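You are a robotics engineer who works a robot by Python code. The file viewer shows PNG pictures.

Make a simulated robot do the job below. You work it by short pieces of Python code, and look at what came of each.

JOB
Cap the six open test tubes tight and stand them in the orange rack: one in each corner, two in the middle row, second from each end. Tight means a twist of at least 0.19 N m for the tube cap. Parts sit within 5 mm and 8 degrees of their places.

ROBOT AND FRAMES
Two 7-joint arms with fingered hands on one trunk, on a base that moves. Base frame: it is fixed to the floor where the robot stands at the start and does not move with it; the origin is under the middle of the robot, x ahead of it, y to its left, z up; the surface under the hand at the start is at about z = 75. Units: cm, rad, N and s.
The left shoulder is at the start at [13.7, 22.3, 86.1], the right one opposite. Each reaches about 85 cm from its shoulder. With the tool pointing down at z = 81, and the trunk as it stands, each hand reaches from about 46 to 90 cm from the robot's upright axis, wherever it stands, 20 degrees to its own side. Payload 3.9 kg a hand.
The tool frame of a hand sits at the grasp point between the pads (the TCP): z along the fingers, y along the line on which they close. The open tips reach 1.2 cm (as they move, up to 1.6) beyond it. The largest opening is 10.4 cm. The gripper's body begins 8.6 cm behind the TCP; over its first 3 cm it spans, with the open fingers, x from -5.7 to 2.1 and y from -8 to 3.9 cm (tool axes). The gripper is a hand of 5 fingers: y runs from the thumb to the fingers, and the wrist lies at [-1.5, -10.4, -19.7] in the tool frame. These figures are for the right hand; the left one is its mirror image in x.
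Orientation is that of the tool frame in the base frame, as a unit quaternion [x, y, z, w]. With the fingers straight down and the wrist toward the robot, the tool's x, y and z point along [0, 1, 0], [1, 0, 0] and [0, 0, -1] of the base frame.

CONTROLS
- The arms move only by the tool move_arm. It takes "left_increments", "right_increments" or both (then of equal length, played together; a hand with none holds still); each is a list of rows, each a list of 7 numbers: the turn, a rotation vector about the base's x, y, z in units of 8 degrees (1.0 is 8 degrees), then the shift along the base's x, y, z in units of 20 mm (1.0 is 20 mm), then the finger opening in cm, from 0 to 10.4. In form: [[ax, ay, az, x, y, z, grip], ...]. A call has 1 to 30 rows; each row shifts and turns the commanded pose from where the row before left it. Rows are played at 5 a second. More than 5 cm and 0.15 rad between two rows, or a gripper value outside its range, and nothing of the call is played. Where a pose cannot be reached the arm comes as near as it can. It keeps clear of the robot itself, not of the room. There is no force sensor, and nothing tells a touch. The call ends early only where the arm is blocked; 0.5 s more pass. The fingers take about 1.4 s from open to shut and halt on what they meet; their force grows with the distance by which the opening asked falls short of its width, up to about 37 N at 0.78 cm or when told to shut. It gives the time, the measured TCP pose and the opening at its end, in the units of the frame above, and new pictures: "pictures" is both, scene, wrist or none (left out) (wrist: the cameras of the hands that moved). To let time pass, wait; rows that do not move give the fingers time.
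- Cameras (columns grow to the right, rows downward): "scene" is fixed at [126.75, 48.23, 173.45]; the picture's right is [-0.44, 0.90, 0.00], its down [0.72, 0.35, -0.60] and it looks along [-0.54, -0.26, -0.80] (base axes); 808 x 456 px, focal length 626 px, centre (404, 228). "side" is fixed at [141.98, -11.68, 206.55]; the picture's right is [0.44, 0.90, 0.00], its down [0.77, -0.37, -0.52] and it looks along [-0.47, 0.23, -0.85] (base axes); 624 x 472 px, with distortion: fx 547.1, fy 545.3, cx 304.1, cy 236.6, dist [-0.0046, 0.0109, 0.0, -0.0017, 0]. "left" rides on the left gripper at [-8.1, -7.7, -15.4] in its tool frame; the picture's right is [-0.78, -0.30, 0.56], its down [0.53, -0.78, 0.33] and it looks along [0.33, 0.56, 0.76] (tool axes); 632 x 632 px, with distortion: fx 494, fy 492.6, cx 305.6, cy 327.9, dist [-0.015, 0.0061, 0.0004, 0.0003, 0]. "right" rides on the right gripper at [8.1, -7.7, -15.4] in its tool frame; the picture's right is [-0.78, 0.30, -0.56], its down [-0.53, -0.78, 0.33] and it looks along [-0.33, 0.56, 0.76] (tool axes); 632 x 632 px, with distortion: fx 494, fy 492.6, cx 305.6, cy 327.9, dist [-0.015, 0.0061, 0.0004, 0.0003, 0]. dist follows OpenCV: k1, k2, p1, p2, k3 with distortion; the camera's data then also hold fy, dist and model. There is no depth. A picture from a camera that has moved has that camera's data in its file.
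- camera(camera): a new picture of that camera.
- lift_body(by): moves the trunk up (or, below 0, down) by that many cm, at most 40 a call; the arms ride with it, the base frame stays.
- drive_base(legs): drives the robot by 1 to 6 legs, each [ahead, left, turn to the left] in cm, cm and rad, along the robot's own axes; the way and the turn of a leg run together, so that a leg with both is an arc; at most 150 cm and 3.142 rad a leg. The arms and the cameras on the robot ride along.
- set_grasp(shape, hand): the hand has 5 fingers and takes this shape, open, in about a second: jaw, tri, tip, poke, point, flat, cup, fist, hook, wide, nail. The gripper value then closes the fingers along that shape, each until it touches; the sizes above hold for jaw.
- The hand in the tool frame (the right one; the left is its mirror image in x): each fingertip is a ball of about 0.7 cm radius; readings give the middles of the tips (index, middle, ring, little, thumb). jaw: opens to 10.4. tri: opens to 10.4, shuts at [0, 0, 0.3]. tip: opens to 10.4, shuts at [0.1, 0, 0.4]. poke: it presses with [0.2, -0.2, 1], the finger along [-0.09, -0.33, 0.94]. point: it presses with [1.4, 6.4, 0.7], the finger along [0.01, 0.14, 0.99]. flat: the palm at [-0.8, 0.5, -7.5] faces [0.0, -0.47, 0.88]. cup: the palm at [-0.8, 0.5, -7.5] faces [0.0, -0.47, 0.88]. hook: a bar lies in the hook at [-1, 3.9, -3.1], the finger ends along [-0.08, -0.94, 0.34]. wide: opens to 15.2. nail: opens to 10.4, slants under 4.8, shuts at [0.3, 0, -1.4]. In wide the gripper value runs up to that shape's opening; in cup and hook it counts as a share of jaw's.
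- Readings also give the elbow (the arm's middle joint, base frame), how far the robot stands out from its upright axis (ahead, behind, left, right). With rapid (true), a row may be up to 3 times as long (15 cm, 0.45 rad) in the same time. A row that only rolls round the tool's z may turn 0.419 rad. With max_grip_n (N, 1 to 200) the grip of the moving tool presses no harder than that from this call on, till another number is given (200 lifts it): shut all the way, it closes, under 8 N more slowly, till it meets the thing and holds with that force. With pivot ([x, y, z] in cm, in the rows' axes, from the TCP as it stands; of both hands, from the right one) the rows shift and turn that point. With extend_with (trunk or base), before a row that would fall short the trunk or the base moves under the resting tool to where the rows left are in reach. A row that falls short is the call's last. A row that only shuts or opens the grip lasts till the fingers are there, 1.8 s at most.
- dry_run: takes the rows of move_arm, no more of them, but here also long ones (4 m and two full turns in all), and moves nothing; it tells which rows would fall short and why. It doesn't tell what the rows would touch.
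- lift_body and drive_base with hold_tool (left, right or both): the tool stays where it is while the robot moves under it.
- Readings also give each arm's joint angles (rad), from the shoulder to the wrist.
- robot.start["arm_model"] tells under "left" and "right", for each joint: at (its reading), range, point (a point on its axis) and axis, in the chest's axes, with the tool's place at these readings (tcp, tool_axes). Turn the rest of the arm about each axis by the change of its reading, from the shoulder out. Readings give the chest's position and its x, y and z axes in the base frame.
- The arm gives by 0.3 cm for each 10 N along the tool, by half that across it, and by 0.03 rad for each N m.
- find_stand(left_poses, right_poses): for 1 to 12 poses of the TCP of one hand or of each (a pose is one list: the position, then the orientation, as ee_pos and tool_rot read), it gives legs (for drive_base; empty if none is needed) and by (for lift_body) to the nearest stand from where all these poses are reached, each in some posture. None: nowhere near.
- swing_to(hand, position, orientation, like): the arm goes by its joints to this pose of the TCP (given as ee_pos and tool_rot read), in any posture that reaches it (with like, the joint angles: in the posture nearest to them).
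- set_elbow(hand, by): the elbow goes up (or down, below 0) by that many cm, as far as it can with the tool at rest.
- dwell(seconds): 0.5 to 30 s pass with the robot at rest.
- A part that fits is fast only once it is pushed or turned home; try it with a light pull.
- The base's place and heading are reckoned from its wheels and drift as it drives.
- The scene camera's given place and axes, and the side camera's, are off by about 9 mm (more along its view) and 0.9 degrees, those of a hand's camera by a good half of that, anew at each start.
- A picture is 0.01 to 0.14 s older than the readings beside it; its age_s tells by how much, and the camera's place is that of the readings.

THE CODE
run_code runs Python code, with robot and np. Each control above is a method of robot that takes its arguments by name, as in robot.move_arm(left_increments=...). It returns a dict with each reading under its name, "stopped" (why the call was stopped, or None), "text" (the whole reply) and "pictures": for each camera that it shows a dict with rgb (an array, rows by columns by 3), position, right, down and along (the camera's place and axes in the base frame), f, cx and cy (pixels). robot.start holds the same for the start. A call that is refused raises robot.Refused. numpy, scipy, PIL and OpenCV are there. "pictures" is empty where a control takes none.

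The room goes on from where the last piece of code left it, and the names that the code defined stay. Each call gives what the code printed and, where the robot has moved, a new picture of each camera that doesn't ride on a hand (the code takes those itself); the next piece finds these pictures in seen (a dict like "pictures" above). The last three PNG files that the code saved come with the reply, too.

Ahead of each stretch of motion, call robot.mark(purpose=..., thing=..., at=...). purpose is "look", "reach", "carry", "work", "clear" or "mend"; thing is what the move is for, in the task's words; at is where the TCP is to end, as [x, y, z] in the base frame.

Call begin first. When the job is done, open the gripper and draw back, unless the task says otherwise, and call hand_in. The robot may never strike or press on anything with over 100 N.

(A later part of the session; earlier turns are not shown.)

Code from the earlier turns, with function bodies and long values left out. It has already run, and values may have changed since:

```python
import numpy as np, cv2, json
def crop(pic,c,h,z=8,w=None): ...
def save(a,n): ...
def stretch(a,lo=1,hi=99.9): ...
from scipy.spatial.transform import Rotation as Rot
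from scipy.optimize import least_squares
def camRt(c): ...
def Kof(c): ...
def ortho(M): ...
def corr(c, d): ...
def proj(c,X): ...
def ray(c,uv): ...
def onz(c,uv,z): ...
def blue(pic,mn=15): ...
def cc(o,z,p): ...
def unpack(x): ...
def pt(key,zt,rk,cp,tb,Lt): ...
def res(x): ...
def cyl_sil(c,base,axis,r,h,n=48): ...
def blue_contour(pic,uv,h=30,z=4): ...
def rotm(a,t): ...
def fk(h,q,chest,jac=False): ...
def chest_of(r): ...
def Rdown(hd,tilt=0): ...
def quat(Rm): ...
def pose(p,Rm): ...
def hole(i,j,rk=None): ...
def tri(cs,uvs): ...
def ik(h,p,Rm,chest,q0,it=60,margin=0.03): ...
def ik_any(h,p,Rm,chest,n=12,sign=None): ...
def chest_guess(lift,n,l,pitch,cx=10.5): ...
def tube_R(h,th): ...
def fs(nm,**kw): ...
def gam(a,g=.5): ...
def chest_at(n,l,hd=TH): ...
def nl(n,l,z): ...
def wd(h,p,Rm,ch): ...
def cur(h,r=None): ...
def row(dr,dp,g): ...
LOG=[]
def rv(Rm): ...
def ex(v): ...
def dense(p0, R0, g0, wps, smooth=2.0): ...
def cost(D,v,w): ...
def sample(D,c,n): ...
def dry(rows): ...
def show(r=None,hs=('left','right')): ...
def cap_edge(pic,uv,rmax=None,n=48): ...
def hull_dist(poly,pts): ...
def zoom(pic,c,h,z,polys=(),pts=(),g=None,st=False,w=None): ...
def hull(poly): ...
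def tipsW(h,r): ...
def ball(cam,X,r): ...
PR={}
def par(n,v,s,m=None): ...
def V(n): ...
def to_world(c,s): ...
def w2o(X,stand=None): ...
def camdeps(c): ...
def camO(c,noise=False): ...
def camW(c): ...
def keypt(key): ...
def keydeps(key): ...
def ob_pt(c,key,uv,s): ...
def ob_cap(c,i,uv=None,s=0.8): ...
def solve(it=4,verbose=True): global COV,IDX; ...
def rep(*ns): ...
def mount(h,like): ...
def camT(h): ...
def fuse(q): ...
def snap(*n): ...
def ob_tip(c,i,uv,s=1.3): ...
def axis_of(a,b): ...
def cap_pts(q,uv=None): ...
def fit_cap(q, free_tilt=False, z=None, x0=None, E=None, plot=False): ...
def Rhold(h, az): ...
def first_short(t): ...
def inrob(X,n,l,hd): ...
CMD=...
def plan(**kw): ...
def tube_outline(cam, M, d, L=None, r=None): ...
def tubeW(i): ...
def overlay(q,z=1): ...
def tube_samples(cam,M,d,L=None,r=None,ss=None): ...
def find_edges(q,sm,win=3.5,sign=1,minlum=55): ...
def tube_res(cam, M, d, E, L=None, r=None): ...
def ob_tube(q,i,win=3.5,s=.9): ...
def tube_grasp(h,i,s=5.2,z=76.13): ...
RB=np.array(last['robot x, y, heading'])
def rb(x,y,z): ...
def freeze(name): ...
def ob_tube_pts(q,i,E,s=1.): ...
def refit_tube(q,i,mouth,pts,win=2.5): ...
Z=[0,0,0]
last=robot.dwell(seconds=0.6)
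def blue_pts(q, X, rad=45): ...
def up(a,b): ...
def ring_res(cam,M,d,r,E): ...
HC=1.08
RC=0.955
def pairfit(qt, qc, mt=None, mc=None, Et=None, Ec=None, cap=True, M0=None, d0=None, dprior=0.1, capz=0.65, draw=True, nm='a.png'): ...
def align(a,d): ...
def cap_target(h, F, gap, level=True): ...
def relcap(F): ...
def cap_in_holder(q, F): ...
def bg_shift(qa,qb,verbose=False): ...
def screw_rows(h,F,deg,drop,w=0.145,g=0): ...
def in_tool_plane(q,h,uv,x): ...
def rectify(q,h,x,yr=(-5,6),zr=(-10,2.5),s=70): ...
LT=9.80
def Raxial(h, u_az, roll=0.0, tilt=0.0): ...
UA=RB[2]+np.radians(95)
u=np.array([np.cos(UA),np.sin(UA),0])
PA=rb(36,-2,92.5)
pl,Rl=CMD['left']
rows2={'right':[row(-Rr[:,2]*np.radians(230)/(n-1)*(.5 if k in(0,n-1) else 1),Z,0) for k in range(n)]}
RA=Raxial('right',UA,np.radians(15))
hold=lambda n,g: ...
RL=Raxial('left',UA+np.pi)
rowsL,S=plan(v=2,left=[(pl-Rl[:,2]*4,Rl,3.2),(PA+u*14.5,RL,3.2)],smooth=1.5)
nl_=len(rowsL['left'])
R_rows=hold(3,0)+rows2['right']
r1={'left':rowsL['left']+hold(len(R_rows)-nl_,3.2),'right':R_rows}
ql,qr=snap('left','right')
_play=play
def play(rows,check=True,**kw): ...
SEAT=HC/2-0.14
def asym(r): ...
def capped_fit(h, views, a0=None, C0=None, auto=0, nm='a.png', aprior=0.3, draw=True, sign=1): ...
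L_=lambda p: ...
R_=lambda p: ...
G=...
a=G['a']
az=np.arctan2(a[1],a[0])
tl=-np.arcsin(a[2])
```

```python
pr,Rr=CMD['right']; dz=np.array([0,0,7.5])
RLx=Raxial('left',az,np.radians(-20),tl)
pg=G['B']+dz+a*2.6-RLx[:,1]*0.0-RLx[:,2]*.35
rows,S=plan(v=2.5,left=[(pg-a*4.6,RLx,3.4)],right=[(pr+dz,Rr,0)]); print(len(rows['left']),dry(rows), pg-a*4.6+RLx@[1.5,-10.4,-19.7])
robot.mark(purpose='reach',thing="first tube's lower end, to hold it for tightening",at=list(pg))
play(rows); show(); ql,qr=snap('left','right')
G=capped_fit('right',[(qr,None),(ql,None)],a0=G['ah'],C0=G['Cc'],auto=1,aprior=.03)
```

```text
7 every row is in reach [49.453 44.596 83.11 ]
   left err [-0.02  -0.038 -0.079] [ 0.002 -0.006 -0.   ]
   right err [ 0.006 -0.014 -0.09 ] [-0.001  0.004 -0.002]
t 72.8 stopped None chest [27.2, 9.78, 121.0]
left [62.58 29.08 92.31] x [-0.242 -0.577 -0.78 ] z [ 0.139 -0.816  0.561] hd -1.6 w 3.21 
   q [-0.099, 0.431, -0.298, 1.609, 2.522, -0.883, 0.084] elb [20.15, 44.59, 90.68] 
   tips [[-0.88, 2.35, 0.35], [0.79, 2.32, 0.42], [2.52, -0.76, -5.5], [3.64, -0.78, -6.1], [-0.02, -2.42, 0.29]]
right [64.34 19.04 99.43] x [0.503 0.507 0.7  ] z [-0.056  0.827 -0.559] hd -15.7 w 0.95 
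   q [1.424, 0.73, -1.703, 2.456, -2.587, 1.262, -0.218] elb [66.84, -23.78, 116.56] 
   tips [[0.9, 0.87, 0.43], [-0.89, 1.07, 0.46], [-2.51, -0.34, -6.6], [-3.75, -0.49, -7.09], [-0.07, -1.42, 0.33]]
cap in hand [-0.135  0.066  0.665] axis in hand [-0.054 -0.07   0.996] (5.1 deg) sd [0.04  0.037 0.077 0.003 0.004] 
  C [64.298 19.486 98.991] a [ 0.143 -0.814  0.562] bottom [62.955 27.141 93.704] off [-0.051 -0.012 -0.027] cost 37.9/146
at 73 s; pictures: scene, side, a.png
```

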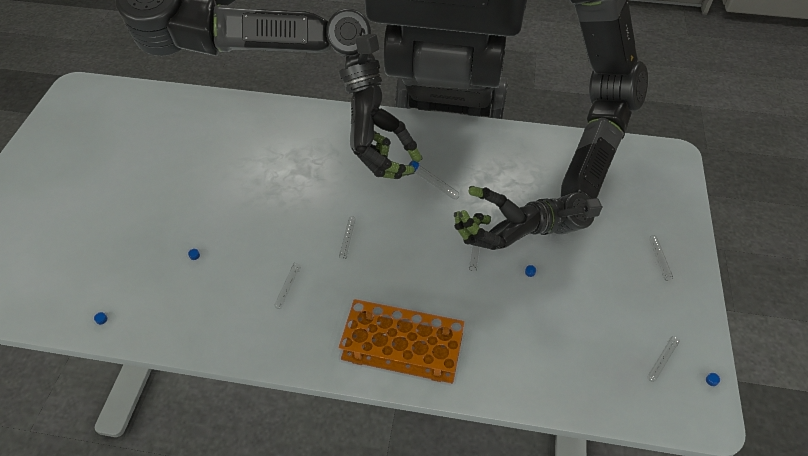

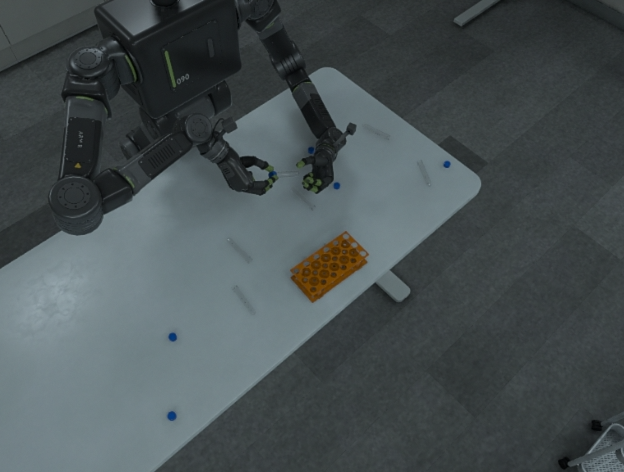

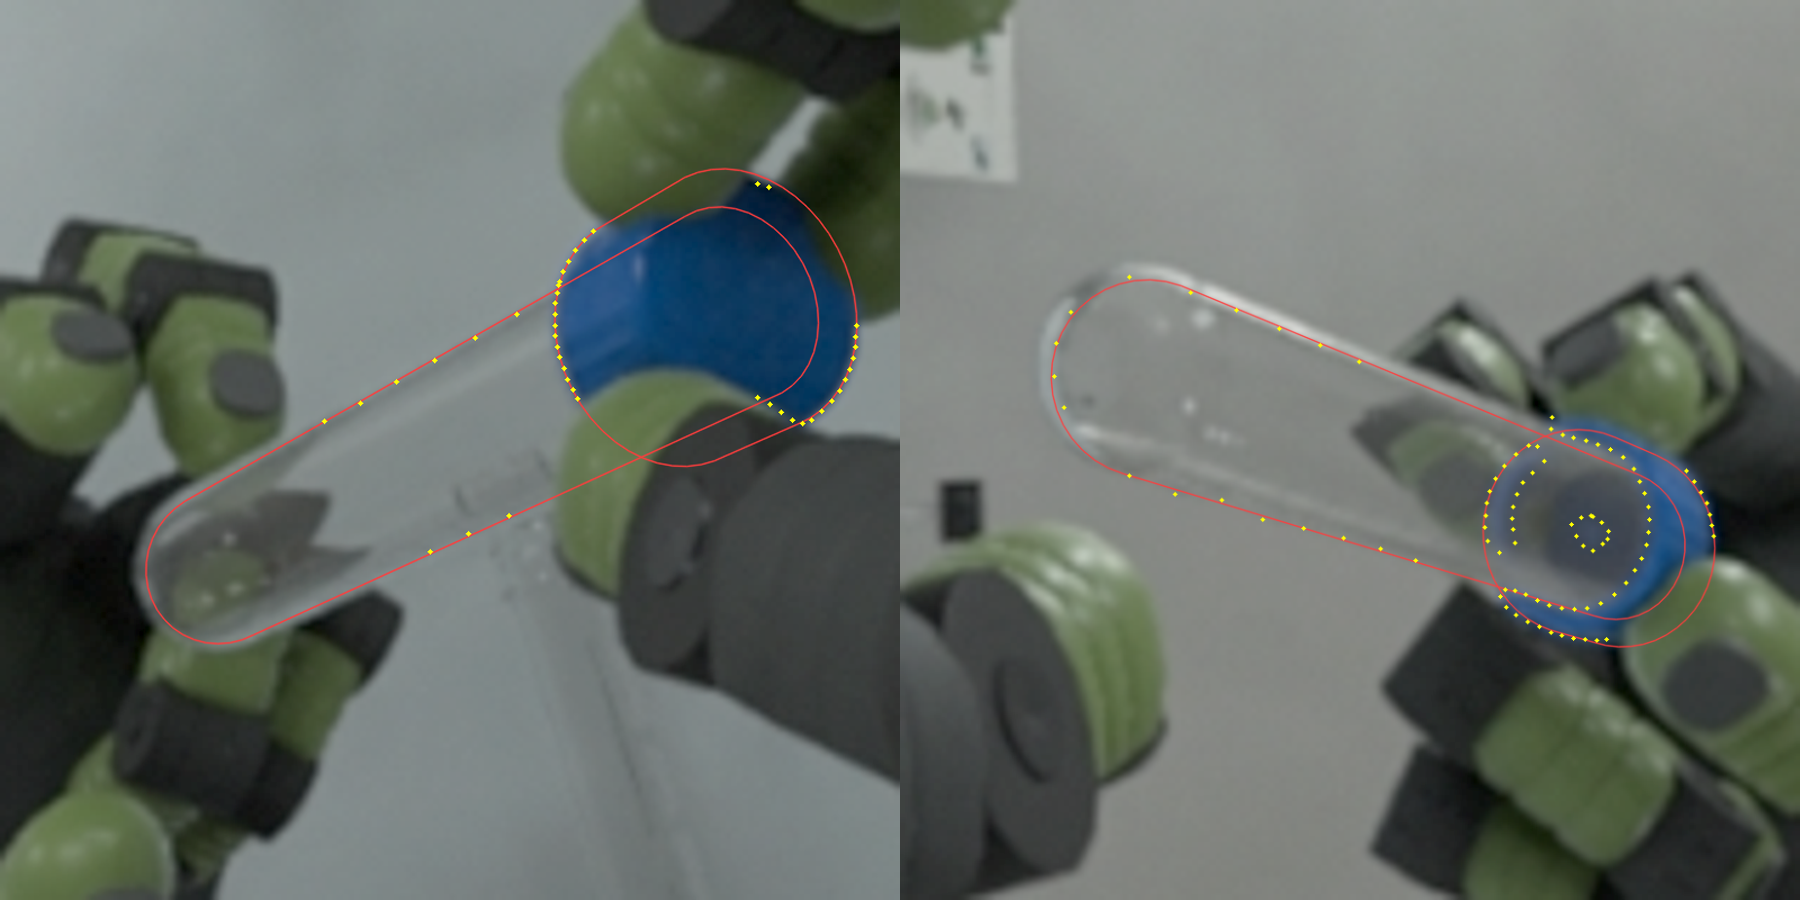

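```python
a=G['a']; pl,Rl=CMD['left']; pm=ql['tool'][0]+G['off']
pg=G['B']+a*2.6-Rl@np.array([0,.05,.35]); dlt=pg-pm; print(dlt, Rl.T@dlt)
rows,S=plan(v=2,left=[(pl+dlt,Rl,3.2)]); play(rows); q10=snap('left')
play({'left':[row(Z,Z,0)]},free=False,max_grip_n=30); last=robot.dwell(seconds=0.8); show()
ql,qr=snap('left','right'); print(bg_shift(q10,ql,True))
save(np.hstack([zoom(ql,(340,420),110,4,g=.7),zoom(qr,(270,430),110,4,g=.7)]),'a.png'); save(np.hstack([gam(ql['rgb'],.7),gam(qr['rgb'],.7)]),'c.png')
```

```text
[ 0.708 -3.803  2.702] [-0.078  0.023  4.718]
   left err [-0.092 -0.293  0.003] [-0.003 -0.001 -0.001]
   left err [-0.144 -0.165 -0.038] [-0.    -0.001 -0.003]
t 76.7 stopped None chest [27.19, 9.76, 121.0]
left [63.3  25.1  95.08] x [-0.248 -0.581 -0.776] z [ 0.14  -0.814  0.564] hd -1.9 w 0.0 
   q [-0.098, 0.408, -0.358, 1.735, 2.457, -0.738, 0.143] elb [20.17, 43.76, 90.57] 
   tips [[-0.64, -0.24, 0.12], [1.06, -0.78, -0.43], [2.52, -0.45, -6.49], [3.62, -0.62, -6.97], [-0.02, 1.02, -0.54]]
right [64.3  19.08 99.62] x [0.503 0.504 0.702] z [-0.052  0.829 -0.557] hd -15.8 w 0.01 
   q [1.424, 0.73, -1.705, 2.456, -2.588, 1.258, -0.218] elb [66.6, -23.76, 116.36] 
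   tips [[0.87, 0.41, 0.41], [-0.93, 0.38, 0.32], [-2.5, -0.74, -5.5], [-3.58, -0.73, -6.25], [-0.01, -0.74, 0.32]]
242 0.13319017312002757
[-0.595  0.051  0.327 -0.774 -0.007  0.547]
at 77 s; pictures: scene, side, a.png, c.png
```

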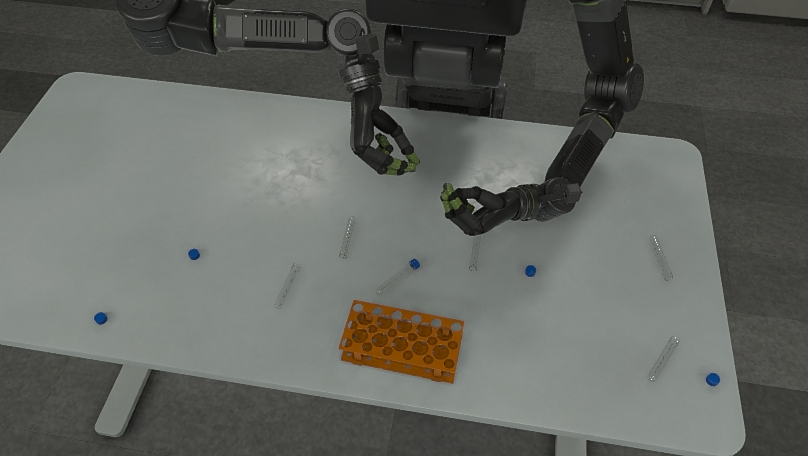

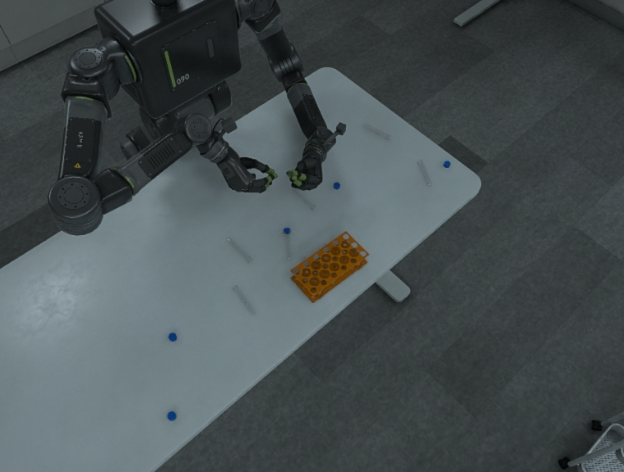

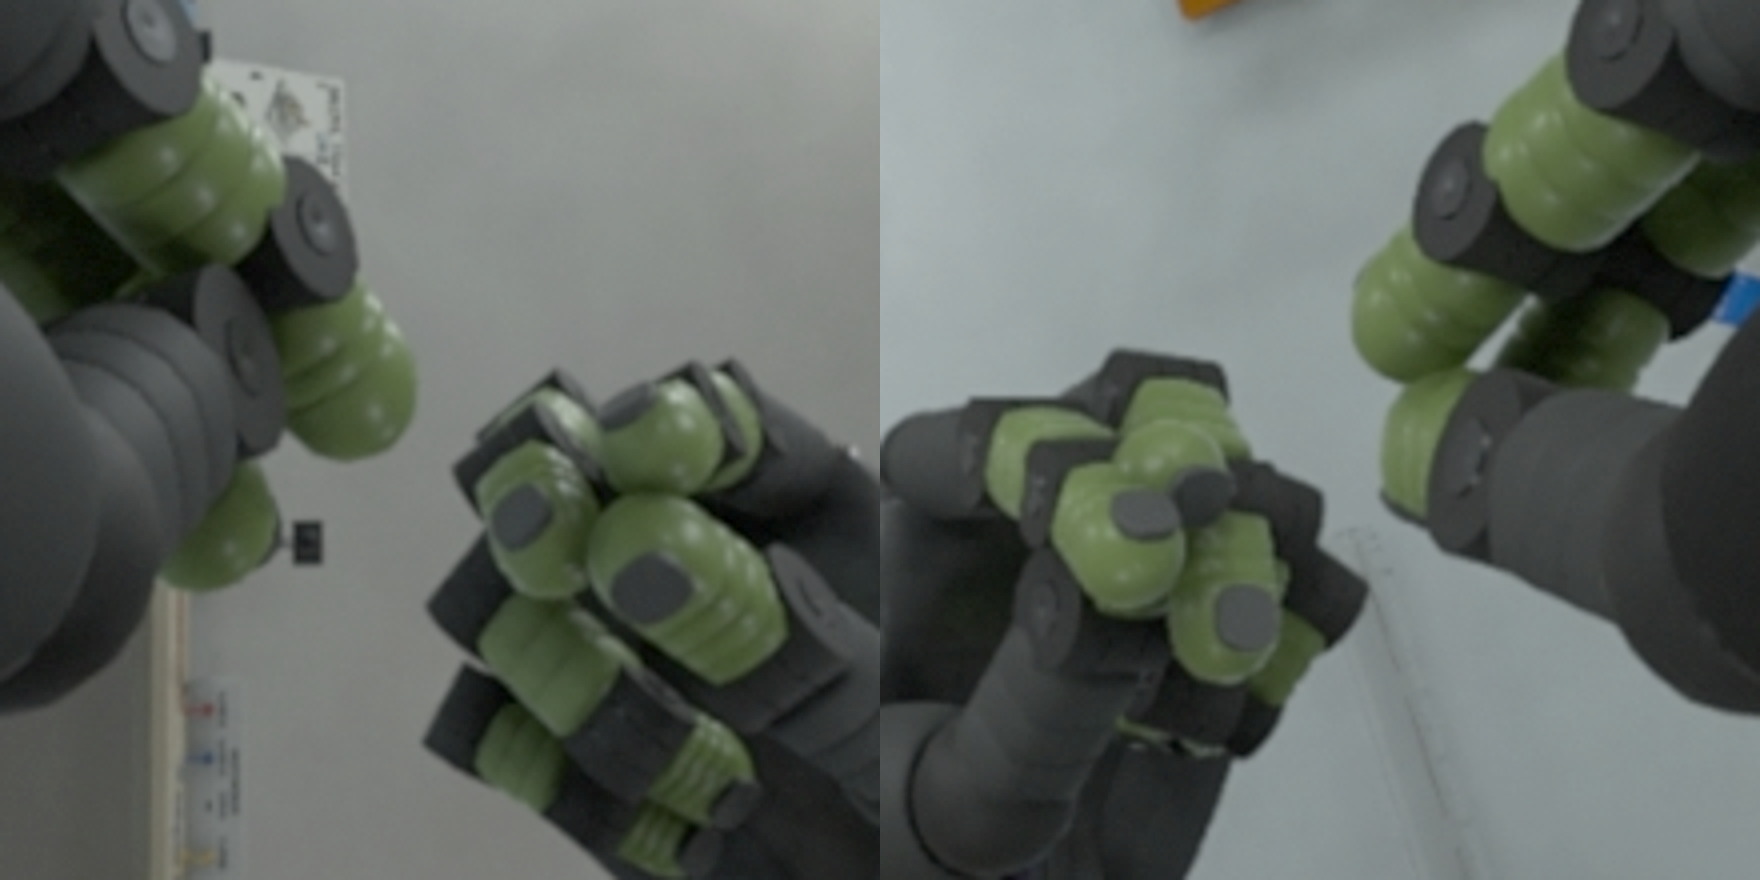

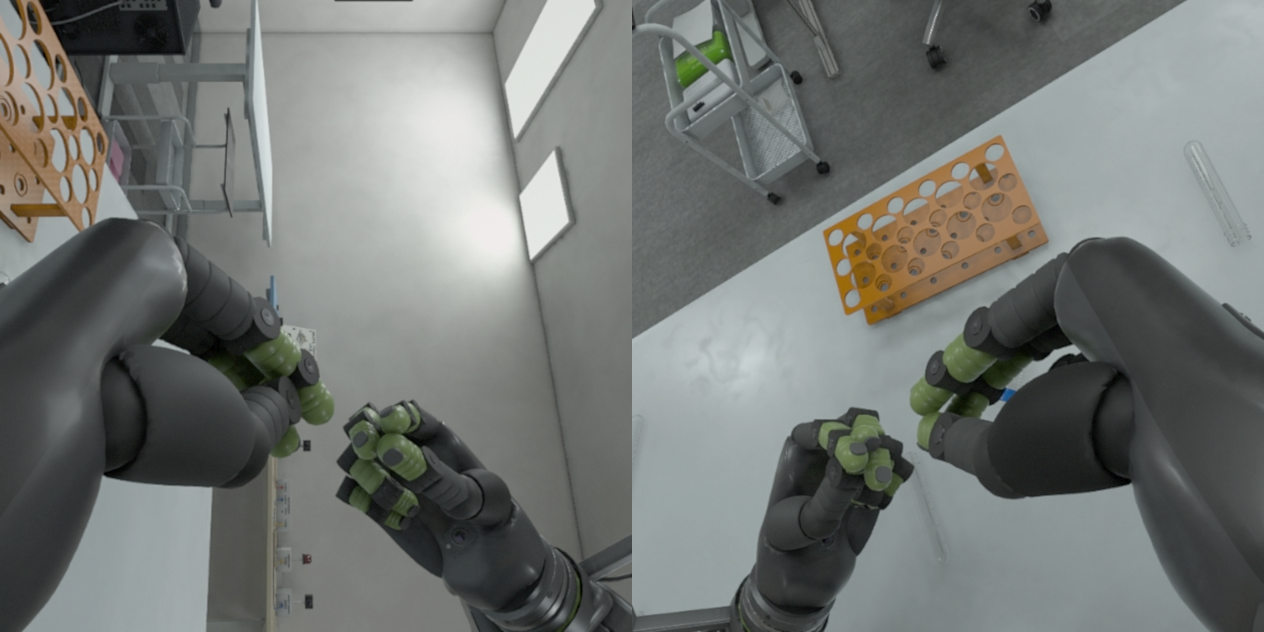

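```python
for r_ in LOG[-2:]: print(r_['time'],r_['left_grip_width'],r_['left_fingertips'],r_['right_grip_width'],r_['right_fingertips'])
sc_=seen['scene']; sc_['name']='scene'; sc_['id']=-1; sd2=seen['side']; sd2['name']='side'; sd2['id']=-1
save(np.hstack([zoom(sc_,(397,280),40,11,st=False,g=.8),zoom(sd2,(290,248),40,11,g=.8)]),'a.png')
save(zoom(q10,(340,420),110,4,g=.7),'b.png')
for q in(sc_,sd2):
    for b in blue(q): print(q['name'],np.round(b,1),onz(camW(q),b[:2],76.0))
```

```text
73.9 3.16 [[-0.91, 2.31, 0.43], [0.79, 2.32, 0.42], [2.52, -0.76, -5.5], [3.64, -0.78, -6.1], [-0.02, -2.42, 0.29]] 0.95 [[0.9, 0.87, 0.43], [-0.89, 1.07, 0.46], [-2.51, -0.34, -6.6], [-3.75, -0.49, -7.09], [-0.07, -1.42, 0.33]]
75.9 0.39 [[-0.71, 0.21, 0.09], [1.17, -0.04, 0.02], [2.5, -0.69, -6.14], [3.7, -0.81, -6.67], [0.02, 0.35, -0.29]] 0.86 [[0.9, 0.75, 0.4], [-0.86, 1.32, 0.46], [-2.51, -0.34, -6.6], [-3.75, -0.49, -7.09], [-0.07, -1.42, 0.33]]
scene [193.9 254.1 111. ] [ 83.343 -17.659  76.   ]
scene [415.3 263.8  72. ] [67.416 21.438 76.   ]
scene [530.5 271.  111. ] [59.77  41.515 76.   ]
scene [100.5 318.3 134. ] [101.684 -24.236  76.   ]
scene [713.2 379.4 160. ] [67.341 75.598 76.   ]
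side [447.2 164.3  65. ] [67.368 75.497 76.   ]
side [336.9 185.8  60. ] [59.781 41.388 76.   ]
side [287.1 230.5  53. ] [67.462 21.411 76.   ]
side [172.7 337.   95. ] [ 83.416 -17.871  76.   ]
side [171.6 416.1 102. ] [101.765 -24.509  76.   ]
at 77 s; pictures: a.png, b.png
```

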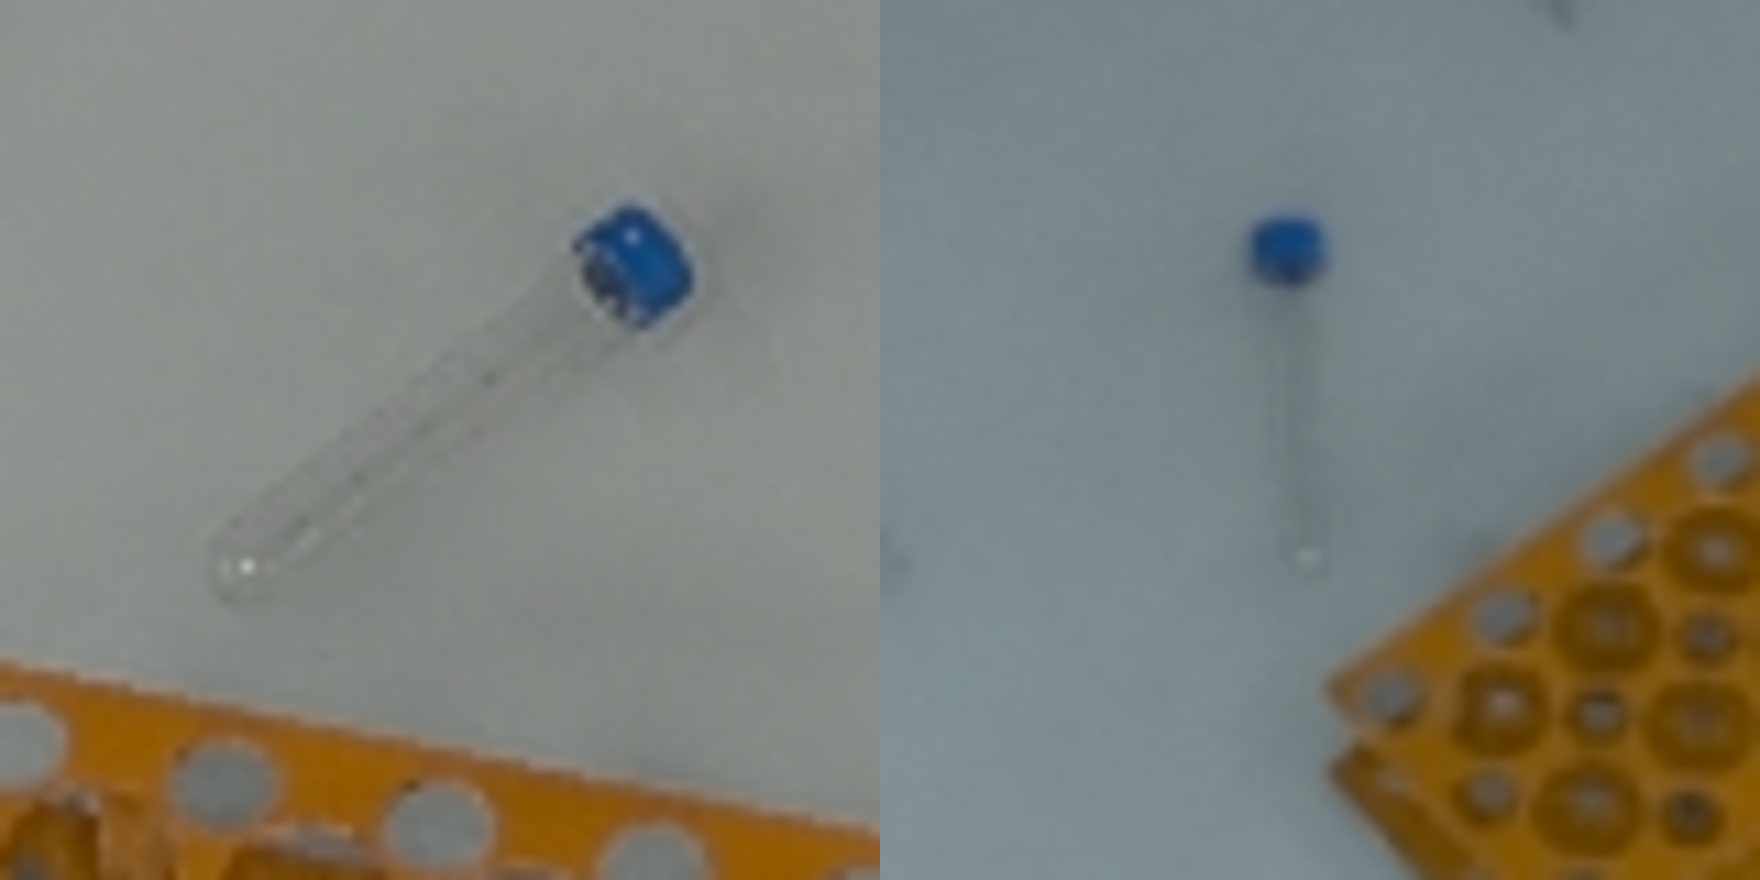

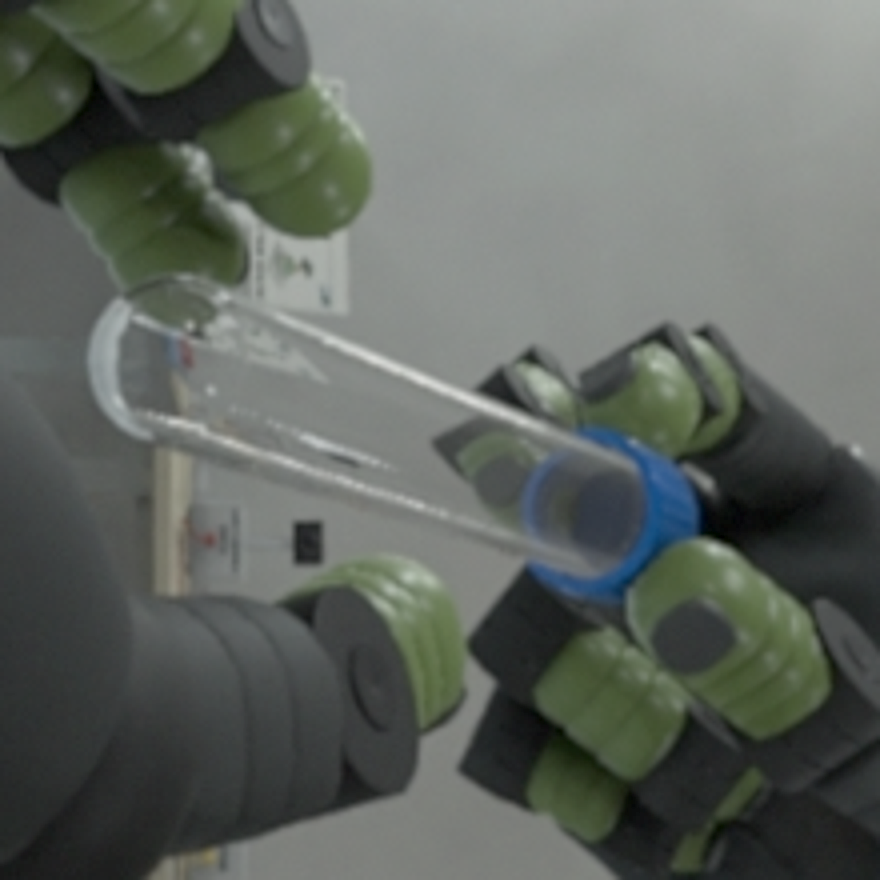

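```python
Bt=tri([camW(sc_),camW(sd2)],[cc((357,240),11,(243,570)),cc((250,208),11,(1305-880,552))]); print(Bt)
Ct=np.array([67.44,21.42,76.0]); Bc=onz(camW(sc_),cc((357,240),11,(243,570)),75.8); print(Bc,np.linalg.norm(Ct-Bc))
th=np.arctan2(*(Ct-Bc)[1::-1]); dd=np.array([np.cos(th),np.sin(th),0]); print(np.degrees(th))
freeze('T3'); V('T3')[:]=[*(Ct+dd*(SEAT-LT/2))[:2],th]; PR['T3']['m']=V('T3').copy()
def rack_local(X):
    rk=V('rack'); return rotm([0,0,1],-rk[2])@(np.array(X)-[rk[0],rk[1],0])
CMD['left']=ql['tool']; CMD['right']=qr['tool']
for h,hc in(('right','left'),('left','right')):
    pg,Rg=tube_grasp(h,3,z=76.15); sx=-1 if h=='right' else 1
    print(h,pg,'little side in rack frame',rack_local(pg+Rg@[sx*5.8,0,-5]),rack_local(pg+Rg@[sx*4.6,1,-3.6]))
    for azh in(30,45,60,75):
        sg=1 if h=='right' else -1
        p,Rm=CMD[h]; pc,Rc=CMD[hc]
        rows,S=plan(**{h:[(pg+[0,0,9],Rg,3.2),(pg,Rg,3.2),(pg+[0,0,5],Rg,0),(rb(36,-2*sg,87),Rhold(h,RB[2]+sg*np.radians(azh)),0)],hc:[(rb(36,22*sg,104),Rdown(RB[2]),3)]*1},smooth=0)
        print('  ',azh,len(rows[h]),dry(rows)[:170])
```

```text
(array([75.669, 17.979, 75.828]), [array([ 0.1, -0.1]), array([0. , 0.1])])
[75.687 17.974 75.8  ] 8.939843858423975
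157.3211436977383
right [71.792 19.673 76.15 ] little side in rack frame [-8.159 -7.408 81.15 ] [-8.561 -5.898 79.75 ]
   30 34 every row is in reach
   45 33 every row is in reach
   60 32 every row is in reach
   75 31 every row is in reach
left [71.792 19.673 76.15 ] little side in rack frame [-8.159 -7.408 81.15 ] [-9.717 -7.531 79.75 ]
   30 46 every row is in reach
   45 45 every row is in reach
   60 44 every row is in reach
   75 43 every row is in reach
at 77 s; pictures: scene, side
```

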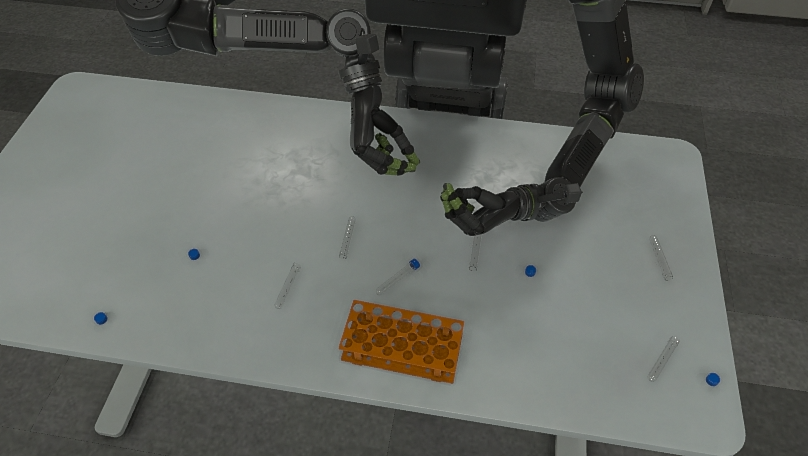

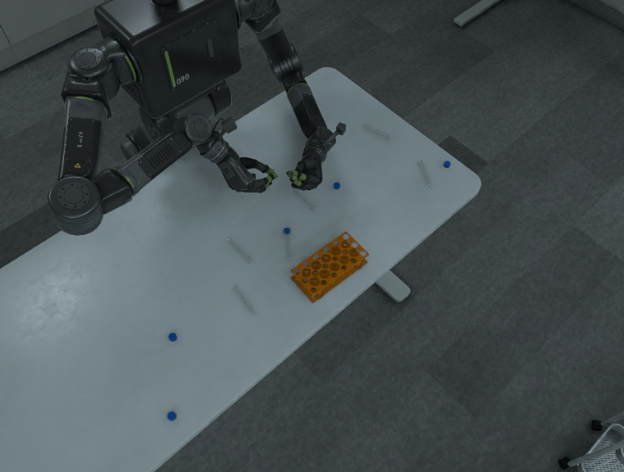

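```python
pg,Rg=tube_grasp('right',3,s=5.4,z=76.15)
robot.mark(purpose='mend',thing='first test tube, which fell onto the table',at=list(pg))
pl,Rl=CMD['left']
rows,S=plan(right=[(pg+[0,0,9],Rg,3.2),(pg+[0,0,3],Rg,3.2)],left=[(pl-Rl[:,2]*7+[0,0,4],ex(rv(Rdown(RB[2])@Rl.T)*.3)@Rl,3.4),(rb(36,12,100),Rdown(RB[2]+np.radians(35)),3.4)],smooth=2); print(len(rows['left']))
play(rows,max_grip_n=10); show(); qr=snap('right')
save(zoom(qr,(270,420),100,5,tube_outline(camW(qr),*tubeW(3)),w=150,g=.7),'a.png')
```

```text
18
   right err [ 0.004 -0.015 -0.15 ] [-0.002  0.002  0.002]
   left err [-0.017  0.192 -0.08 ] [ 0.  0. -0.]
t 81.6 stopped None chest [27.33, 9.82, 121.07]
left [61.28 31.17 99.92] x [-0.763  0.646  0.   ] z [ 0.  0. -1.] hd 49.8 w 3.17 
   q [1.562, 0.525, -1.592, 2.306, 1.054, -2.016, 2.278] elb [49.42, 54.36, 120.22] 
   tips [[-0.85, 2.35, 0.4], [0.93, 2.39, 0.35], [2.47, -0.68, -5.46], [3.63, -0.76, -6.23], [0.04, -2.53, 0.31]]
right [71.98 19.58 79.  ] x [-0.922  0.386  0.002] z [-0.002 -0.002 -1.   ] hd 67.3 w 3.23 
   q [1.464, 0.461, -2.143, 1.724, -2.449, 0.466, -2.178] elb [68.77, -15.59, 116.16] 
   tips [[0.94, 2.29, 0.36], [-0.8, 2.33, 0.38], [-2.5, -0.74, -5.5], [-3.58, -0.73, -6.25], [-0.02, -2.31, 0.31]]
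at 82 s; pictures: scene, side, a.png
```

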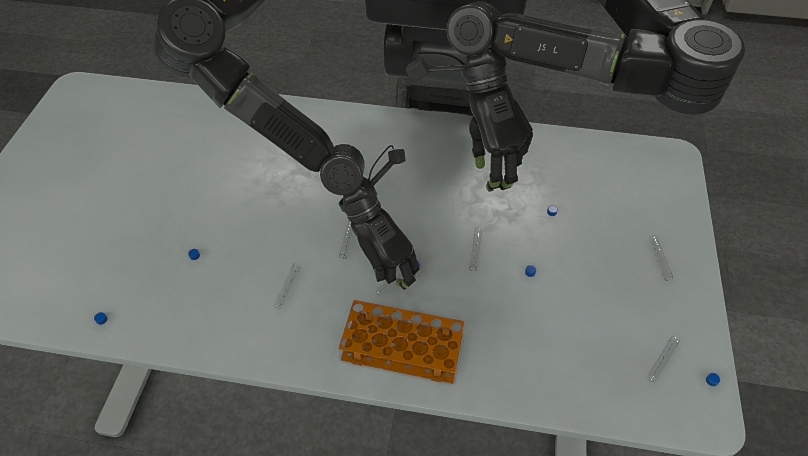

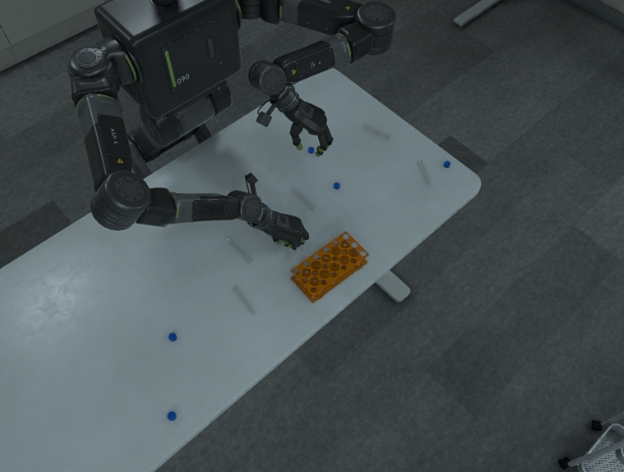

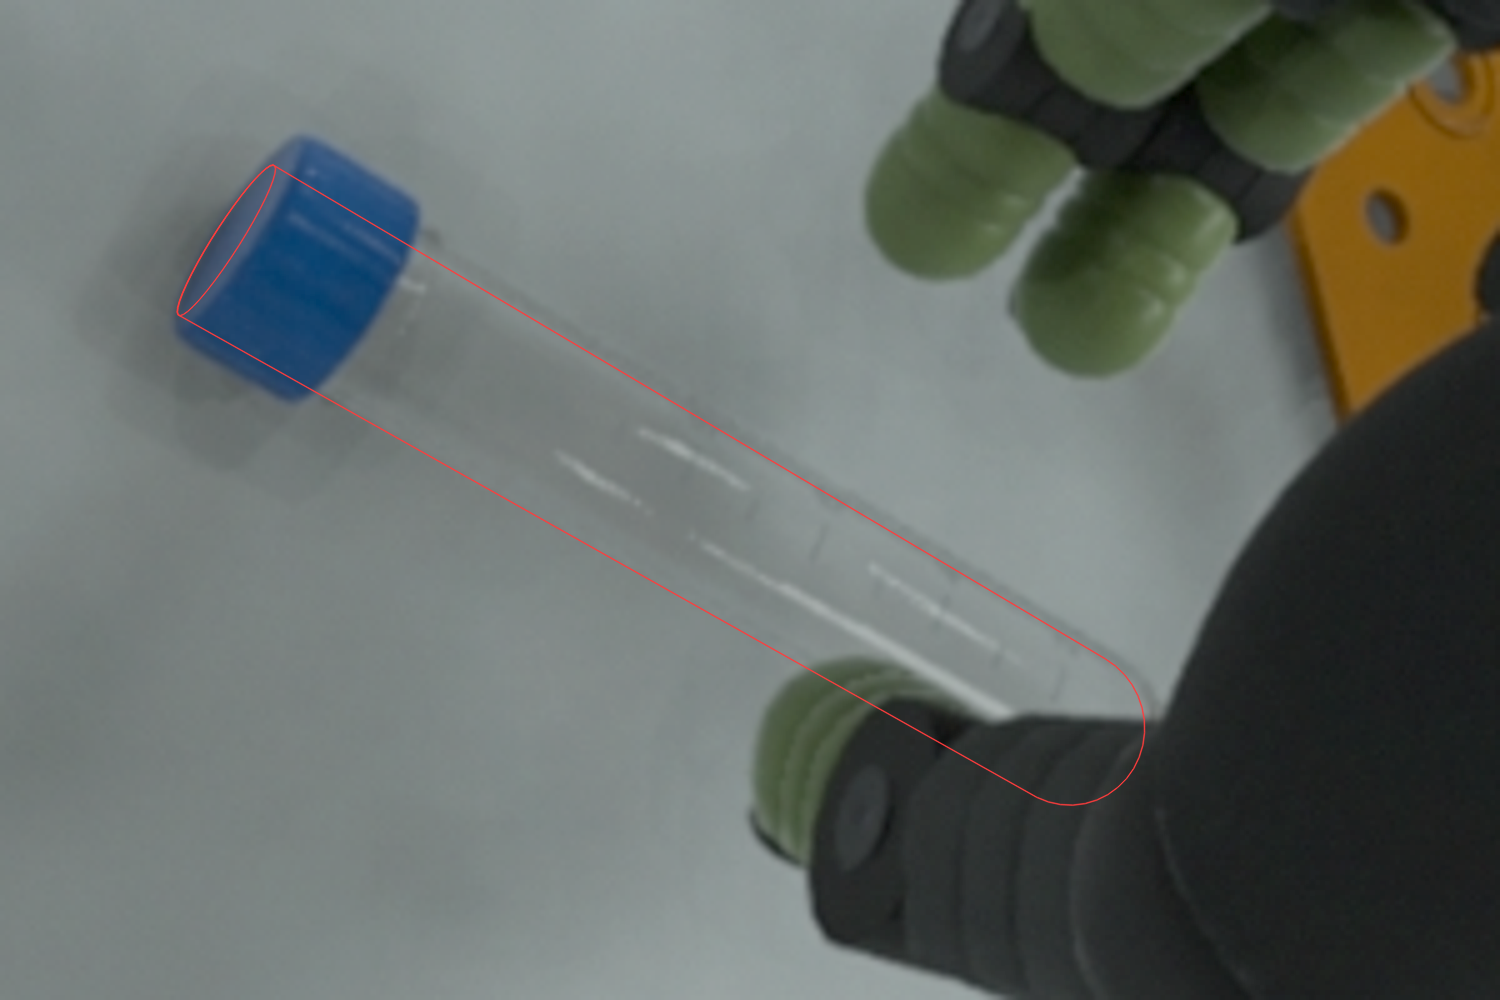

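```python
def pinch_lift(h,pg,Rg,N,g0=3.2):
    rows,S=plan(v=1.3,**{h:[(pg,Rg,g0)]}); play(rows,free=False)
    global last
    play({h:[row(Z,Z,0)]},free=False,max_grip_n=N); last=robot.dwell(seconds=0.6); qa=snap(h)
    play({h:[row(Z,[0,0,z],0) for z in(.3,.6,.8,.8)]}); show(hs=(h,)); qb=snap(h)
    return qa,qb
qa,qb=pinch_lift('right',pg+Rg[:,1]*.08,Rg,10)
ims=[zoom(q,(265,410),90,3,w=110,g=.7) for q in(qa,qb)]
if last['right_grip_width']>.6:
    Wp=rb(36,2,86.5); Rh=Rhold('right',RB[2]+np.radians(45)); p,Rm=CMD['right']
    robot.mark(purpose='carry',thing='first test tube, upright for tightening',at=list(Wp))
    rows,S=plan(right=[(p+[-1.5,-.5,4.5],Rm,0),(Wp,Rh,0)],left=[(rb(36,4,96),Rdown(RB[2]+np.radians(45)),3.4)],smooth=2); print(len(rows['left']))
    play(rows); show(); ql,qr=snap('left','right'); ims.append(zoom(qr,(265,410),90,3,w=110,g=.7))
    save(np.hstack([gam(ql['rgb'],.7),gam(qr['rgb'],.7)]),'c.png')
save(np.hstack(ims),'a.png')
```

```text
right err [ 0.103 -0.019 -0.02 ] [-0.002  0.002  0.002]
   right err [ 0.093 -0.019  0.01 ] [-0.003  0.005 -0.   ]
   right err [ 0.263  0.001 -0.11 ] [-0.002  0.002  0.002]
t 85.5 stopped None chest [27.34, 9.82, 121.07]
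right [72.27 19.67 78.54] x [-0.922  0.386  0.002] z [-0.002 -0.002 -1.   ] hd 67.3 w 0.7 
   q [1.45, 0.457, -2.138, 1.707, -2.452, 0.463, -2.185] elb [69.03, -15.41, 116.13] 
   tips [[0.89, 1.21, 0.35], [-0.71, 0.99, 0.39], [-2.52, -0.58, -6.51], [-3.63, -0.6, -6.95], [0.0, -1.48, 0.38]]
16
   right err [-0.078  0.041 -0.14 ] [ 0.001  0.003 -0.003]
   left err [0.082 0.147 0.1  ] [ 0.     0.008 -0.005]
t 90.0 stopped None chest [27.21, 9.64, 121.0]
left [63.42 23.39 96.1 ] x [-0.862  0.507  0.007] z [-0.008  0.    -1.   ] hd 59.5 w 3.17 
   q [1.775, 0.148, -1.902, 2.044, 1.302, -1.789, 2.655] elb [55.53, 43.71, 126.62] 
   tips [[-0.85, 2.35, 0.4], [0.93, 2.39, 0.35], [2.47, -0.68, -5.46], [3.63, -0.76, -6.23], [0.04, -2.53, 0.31]]
right [63.77 21.35 86.36] x [ 0.003 -0.001  1.   ] z [-0.115  0.993  0.001] hd 6.6 w 0.7 
   q [0.016, 0.546, -0.843, 1.81, -2.363, -0.194, -1.983] elb [41.99, -25.37, 92.22] 
   tips [[0.89, 1.21, 0.35], [-0.71, 0.99, 0.39], [-2.48, -0.35, -6.64], [-3.72, -0.51, -6.96], [0.0, -1.48, 0.38]]
at 90 s; pictures: scene, side, c.png, a.png
```

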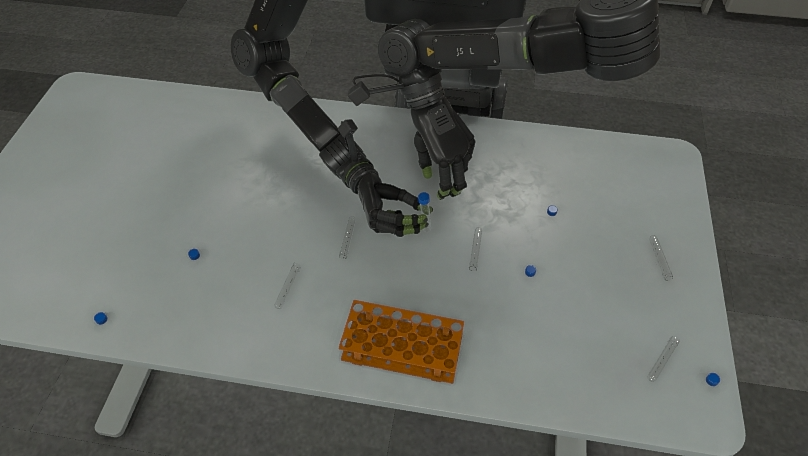

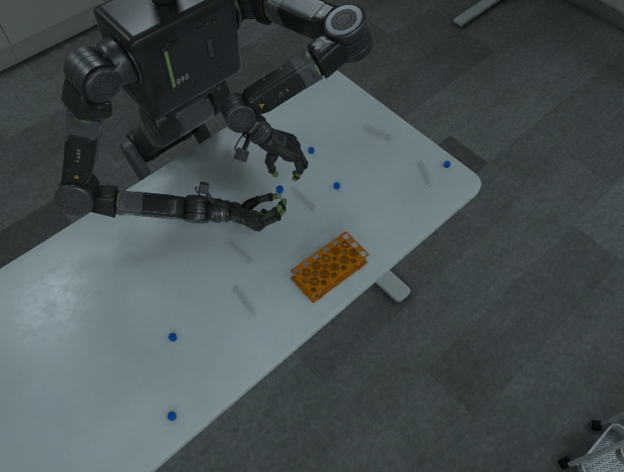

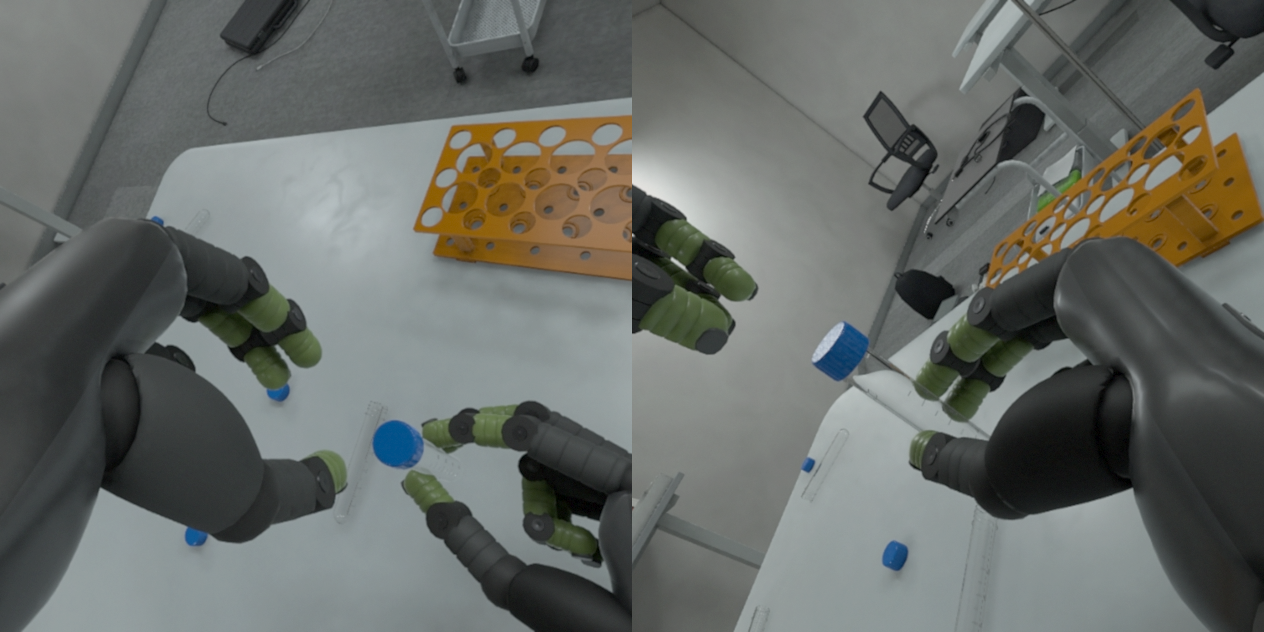

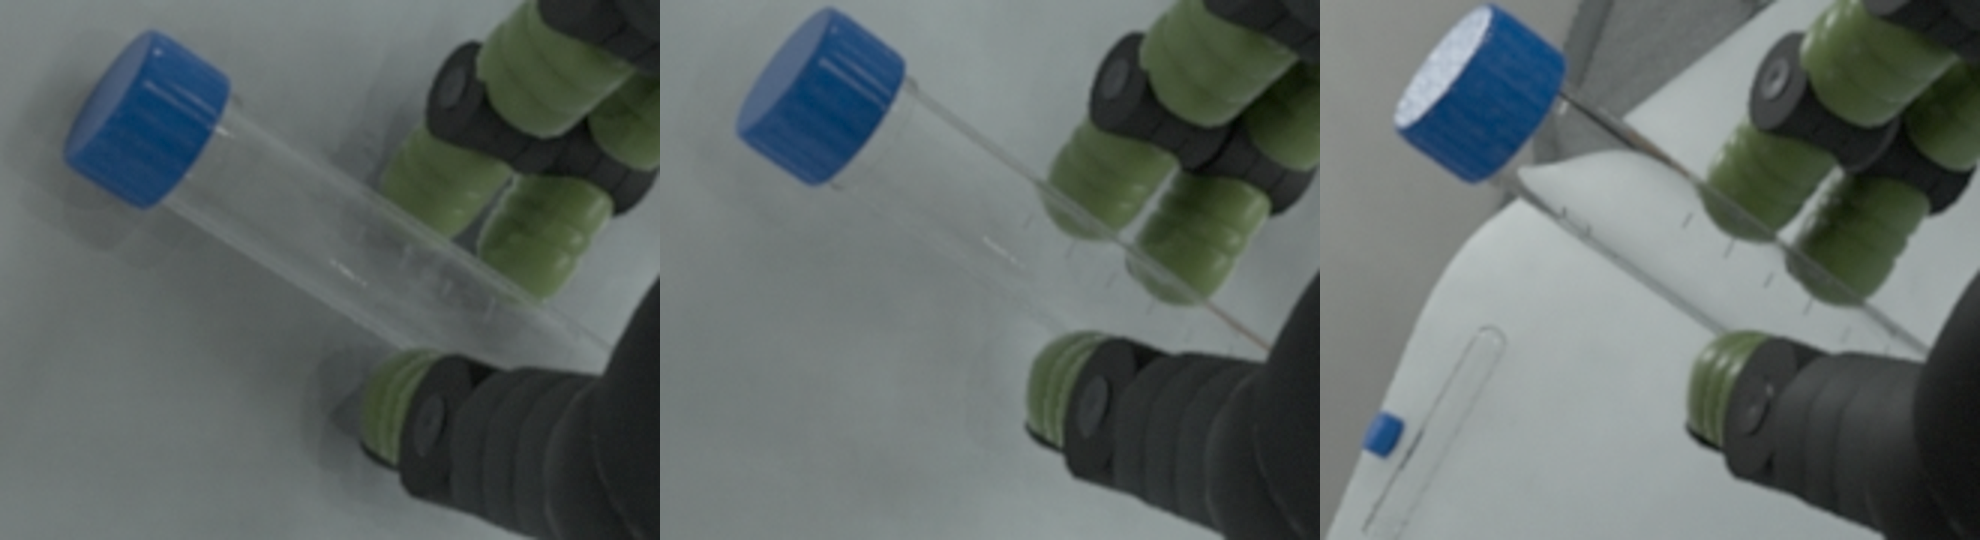

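```python
V('tubedim')[0]=.735; PR['tubedim']['m'][0]=.735; PR['tubedim']['s'][0]=.005
def capped_fit(h,views,a0=None,C0=None,auto=0,nm='a.png',aprior=.3,cprior=.25,draw=True,sign=0):
    # views: [(picture, edge pixels)], the first is of hand h, which holds the tube. a0: from the cap to the bottom, in the hand
    q0=views[0][0]; pc,Rc=q0['tool']; C0=np.array([0,.03,.65]) if C0 is None else np.array(C0,float); a0=np.array([0,0,1.]) if a0 is None else np.array(a0,float)
    Rb=align(np.array([0,0,1.]),a0) if a0[2]>.5 else Rot.align_vectors([a0],[[0,0,1.]])[0].as_matrix()
    Bs=[blue_pts(q,pc+Rc@C0,50) for q,_ in views]; Es=[np.array(E if E is not None else np.zeros((0,2)),float).reshape(-1,2) for _,E in views]
    def un(x):
        cams_=[camO(q0)]
        for k,(q,_) in enumerate(views[1:]):
            c2=dict(camO(q)); c2['position']=c2['position']+x[5+3*k:8+3*k]; cams_.append(c2)
        return pc+Rc@x[:3],-Rc@Rb@up(*x[3:5]),cams_
    def f(x):
        C,a,cs=un(x); r=[(x[:3]-C0)/cprior,x[3:5]/aprior,x[5:]/.12]
        for cam,B,E in zip(cs,Bs,Es):
            if len(B): r.append(asym(hull_dist(cyl_sil(cam,C-a*HC/2,a,RC,HC),B)/.5)*.5)
            if len(E): r.append(tube_res(cam,C+a*SEAT,a,E,L=LT)/.9)
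        return np.concatenate(r)
    x=np.r_[C0,0,0,np.zeros(3*(len(views)-1))]
    for it in range(auto+1):
        if it:
            C,a,cs=un(x)
            for k,(q,E0) in enumerate(views):
                E=find_edges(q,tube_samples(cs[k],C+a*SEAT,a,L=LT),5 if(it==1 and auto>1) else 2,sign=sign)
                Es[k]=np.vstack([np.array(E0 if E0 is not None else [],float).reshape(-1,2),E[:,:2] if len(E) else np.zeros((0,2))])
        s=least_squares(f,x,loss='soft_l1',f_scale=1.); x=s.x
    C,a,cs=un(x); sd=np.sqrt(np.diag(np.linalg.inv(s.jac.T@s.jac)))
    o=dict(C=C,a=a,d=a,Cc=x[:3].copy(),ah=Rb@up(*x[3:5]),B=C+a*(SEAT-LT),off=x[5:]); o['Bh']=Rc.T@(o['B']-pc)
    print('cap in hand',o['Cc'],'axis in hand',o['ah'],'sd',sd[:5],'\n  C',C,'a',a,'(%.1f deg off vertical)'%np.degrees(np.arccos(a[2])),'bottom',o['B'],'off',x[5:],'cost %.1f/%d'%(s.cost,len(s.fun)))
    if draw:
        ims=[]
        for (q,_),cam,B,E in zip(views,cs,Bs,Es):
            u_=proj(cam,[o['B'],C]); cen=u_.mean(0); hw=int(max(np.abs(u_-cen).max()+35,60)); z=max(2,min(7,int(470/hw)))
            im=zoom(q,cen,hw,z,[tube_outline(cam,C+a*SEAT,a,L=LT)[0],hull(cyl_sil(cam,C-a*HC/2,a,RC,HC))],list(B)+list(E),g=.7)
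            ims.append(cv2.resize(im,(900,900),interpolation=cv2.INTER_AREA if im.shape[0]>900 else cv2.INTER_CUBIC))
        save(np.hstack(ims),nm)
    return o
R_=lambda p:cc((155,320),3,(p[0]-1320,p[1]))
G=capped_fit('right',[(qr,[R_(p) for p in[(1620,127),(1690,177),(1900,327),(1560,221),(1660,292),(1715,329)]]),(ql,None)],a0=[-1,0,0],C0=[5,.1,.3],cprior=.6,aprior=.1,auto=1)
```

```text
cap in hand [ 4.983 -0.042 -0.191] axis in hand [-0.995 -0.036  0.094] sd [0.02  0.041 0.079 0.004 0.004] 
  C [63.86  21.154 91.304] a [ 0.05  -0.09   0.995] (5.9 deg off vertical) bottom [63.394 21.997 81.953] off [-0.111 -0.303 -0.381] cost 17.4/173
at 90 s; pictures: a.png
```

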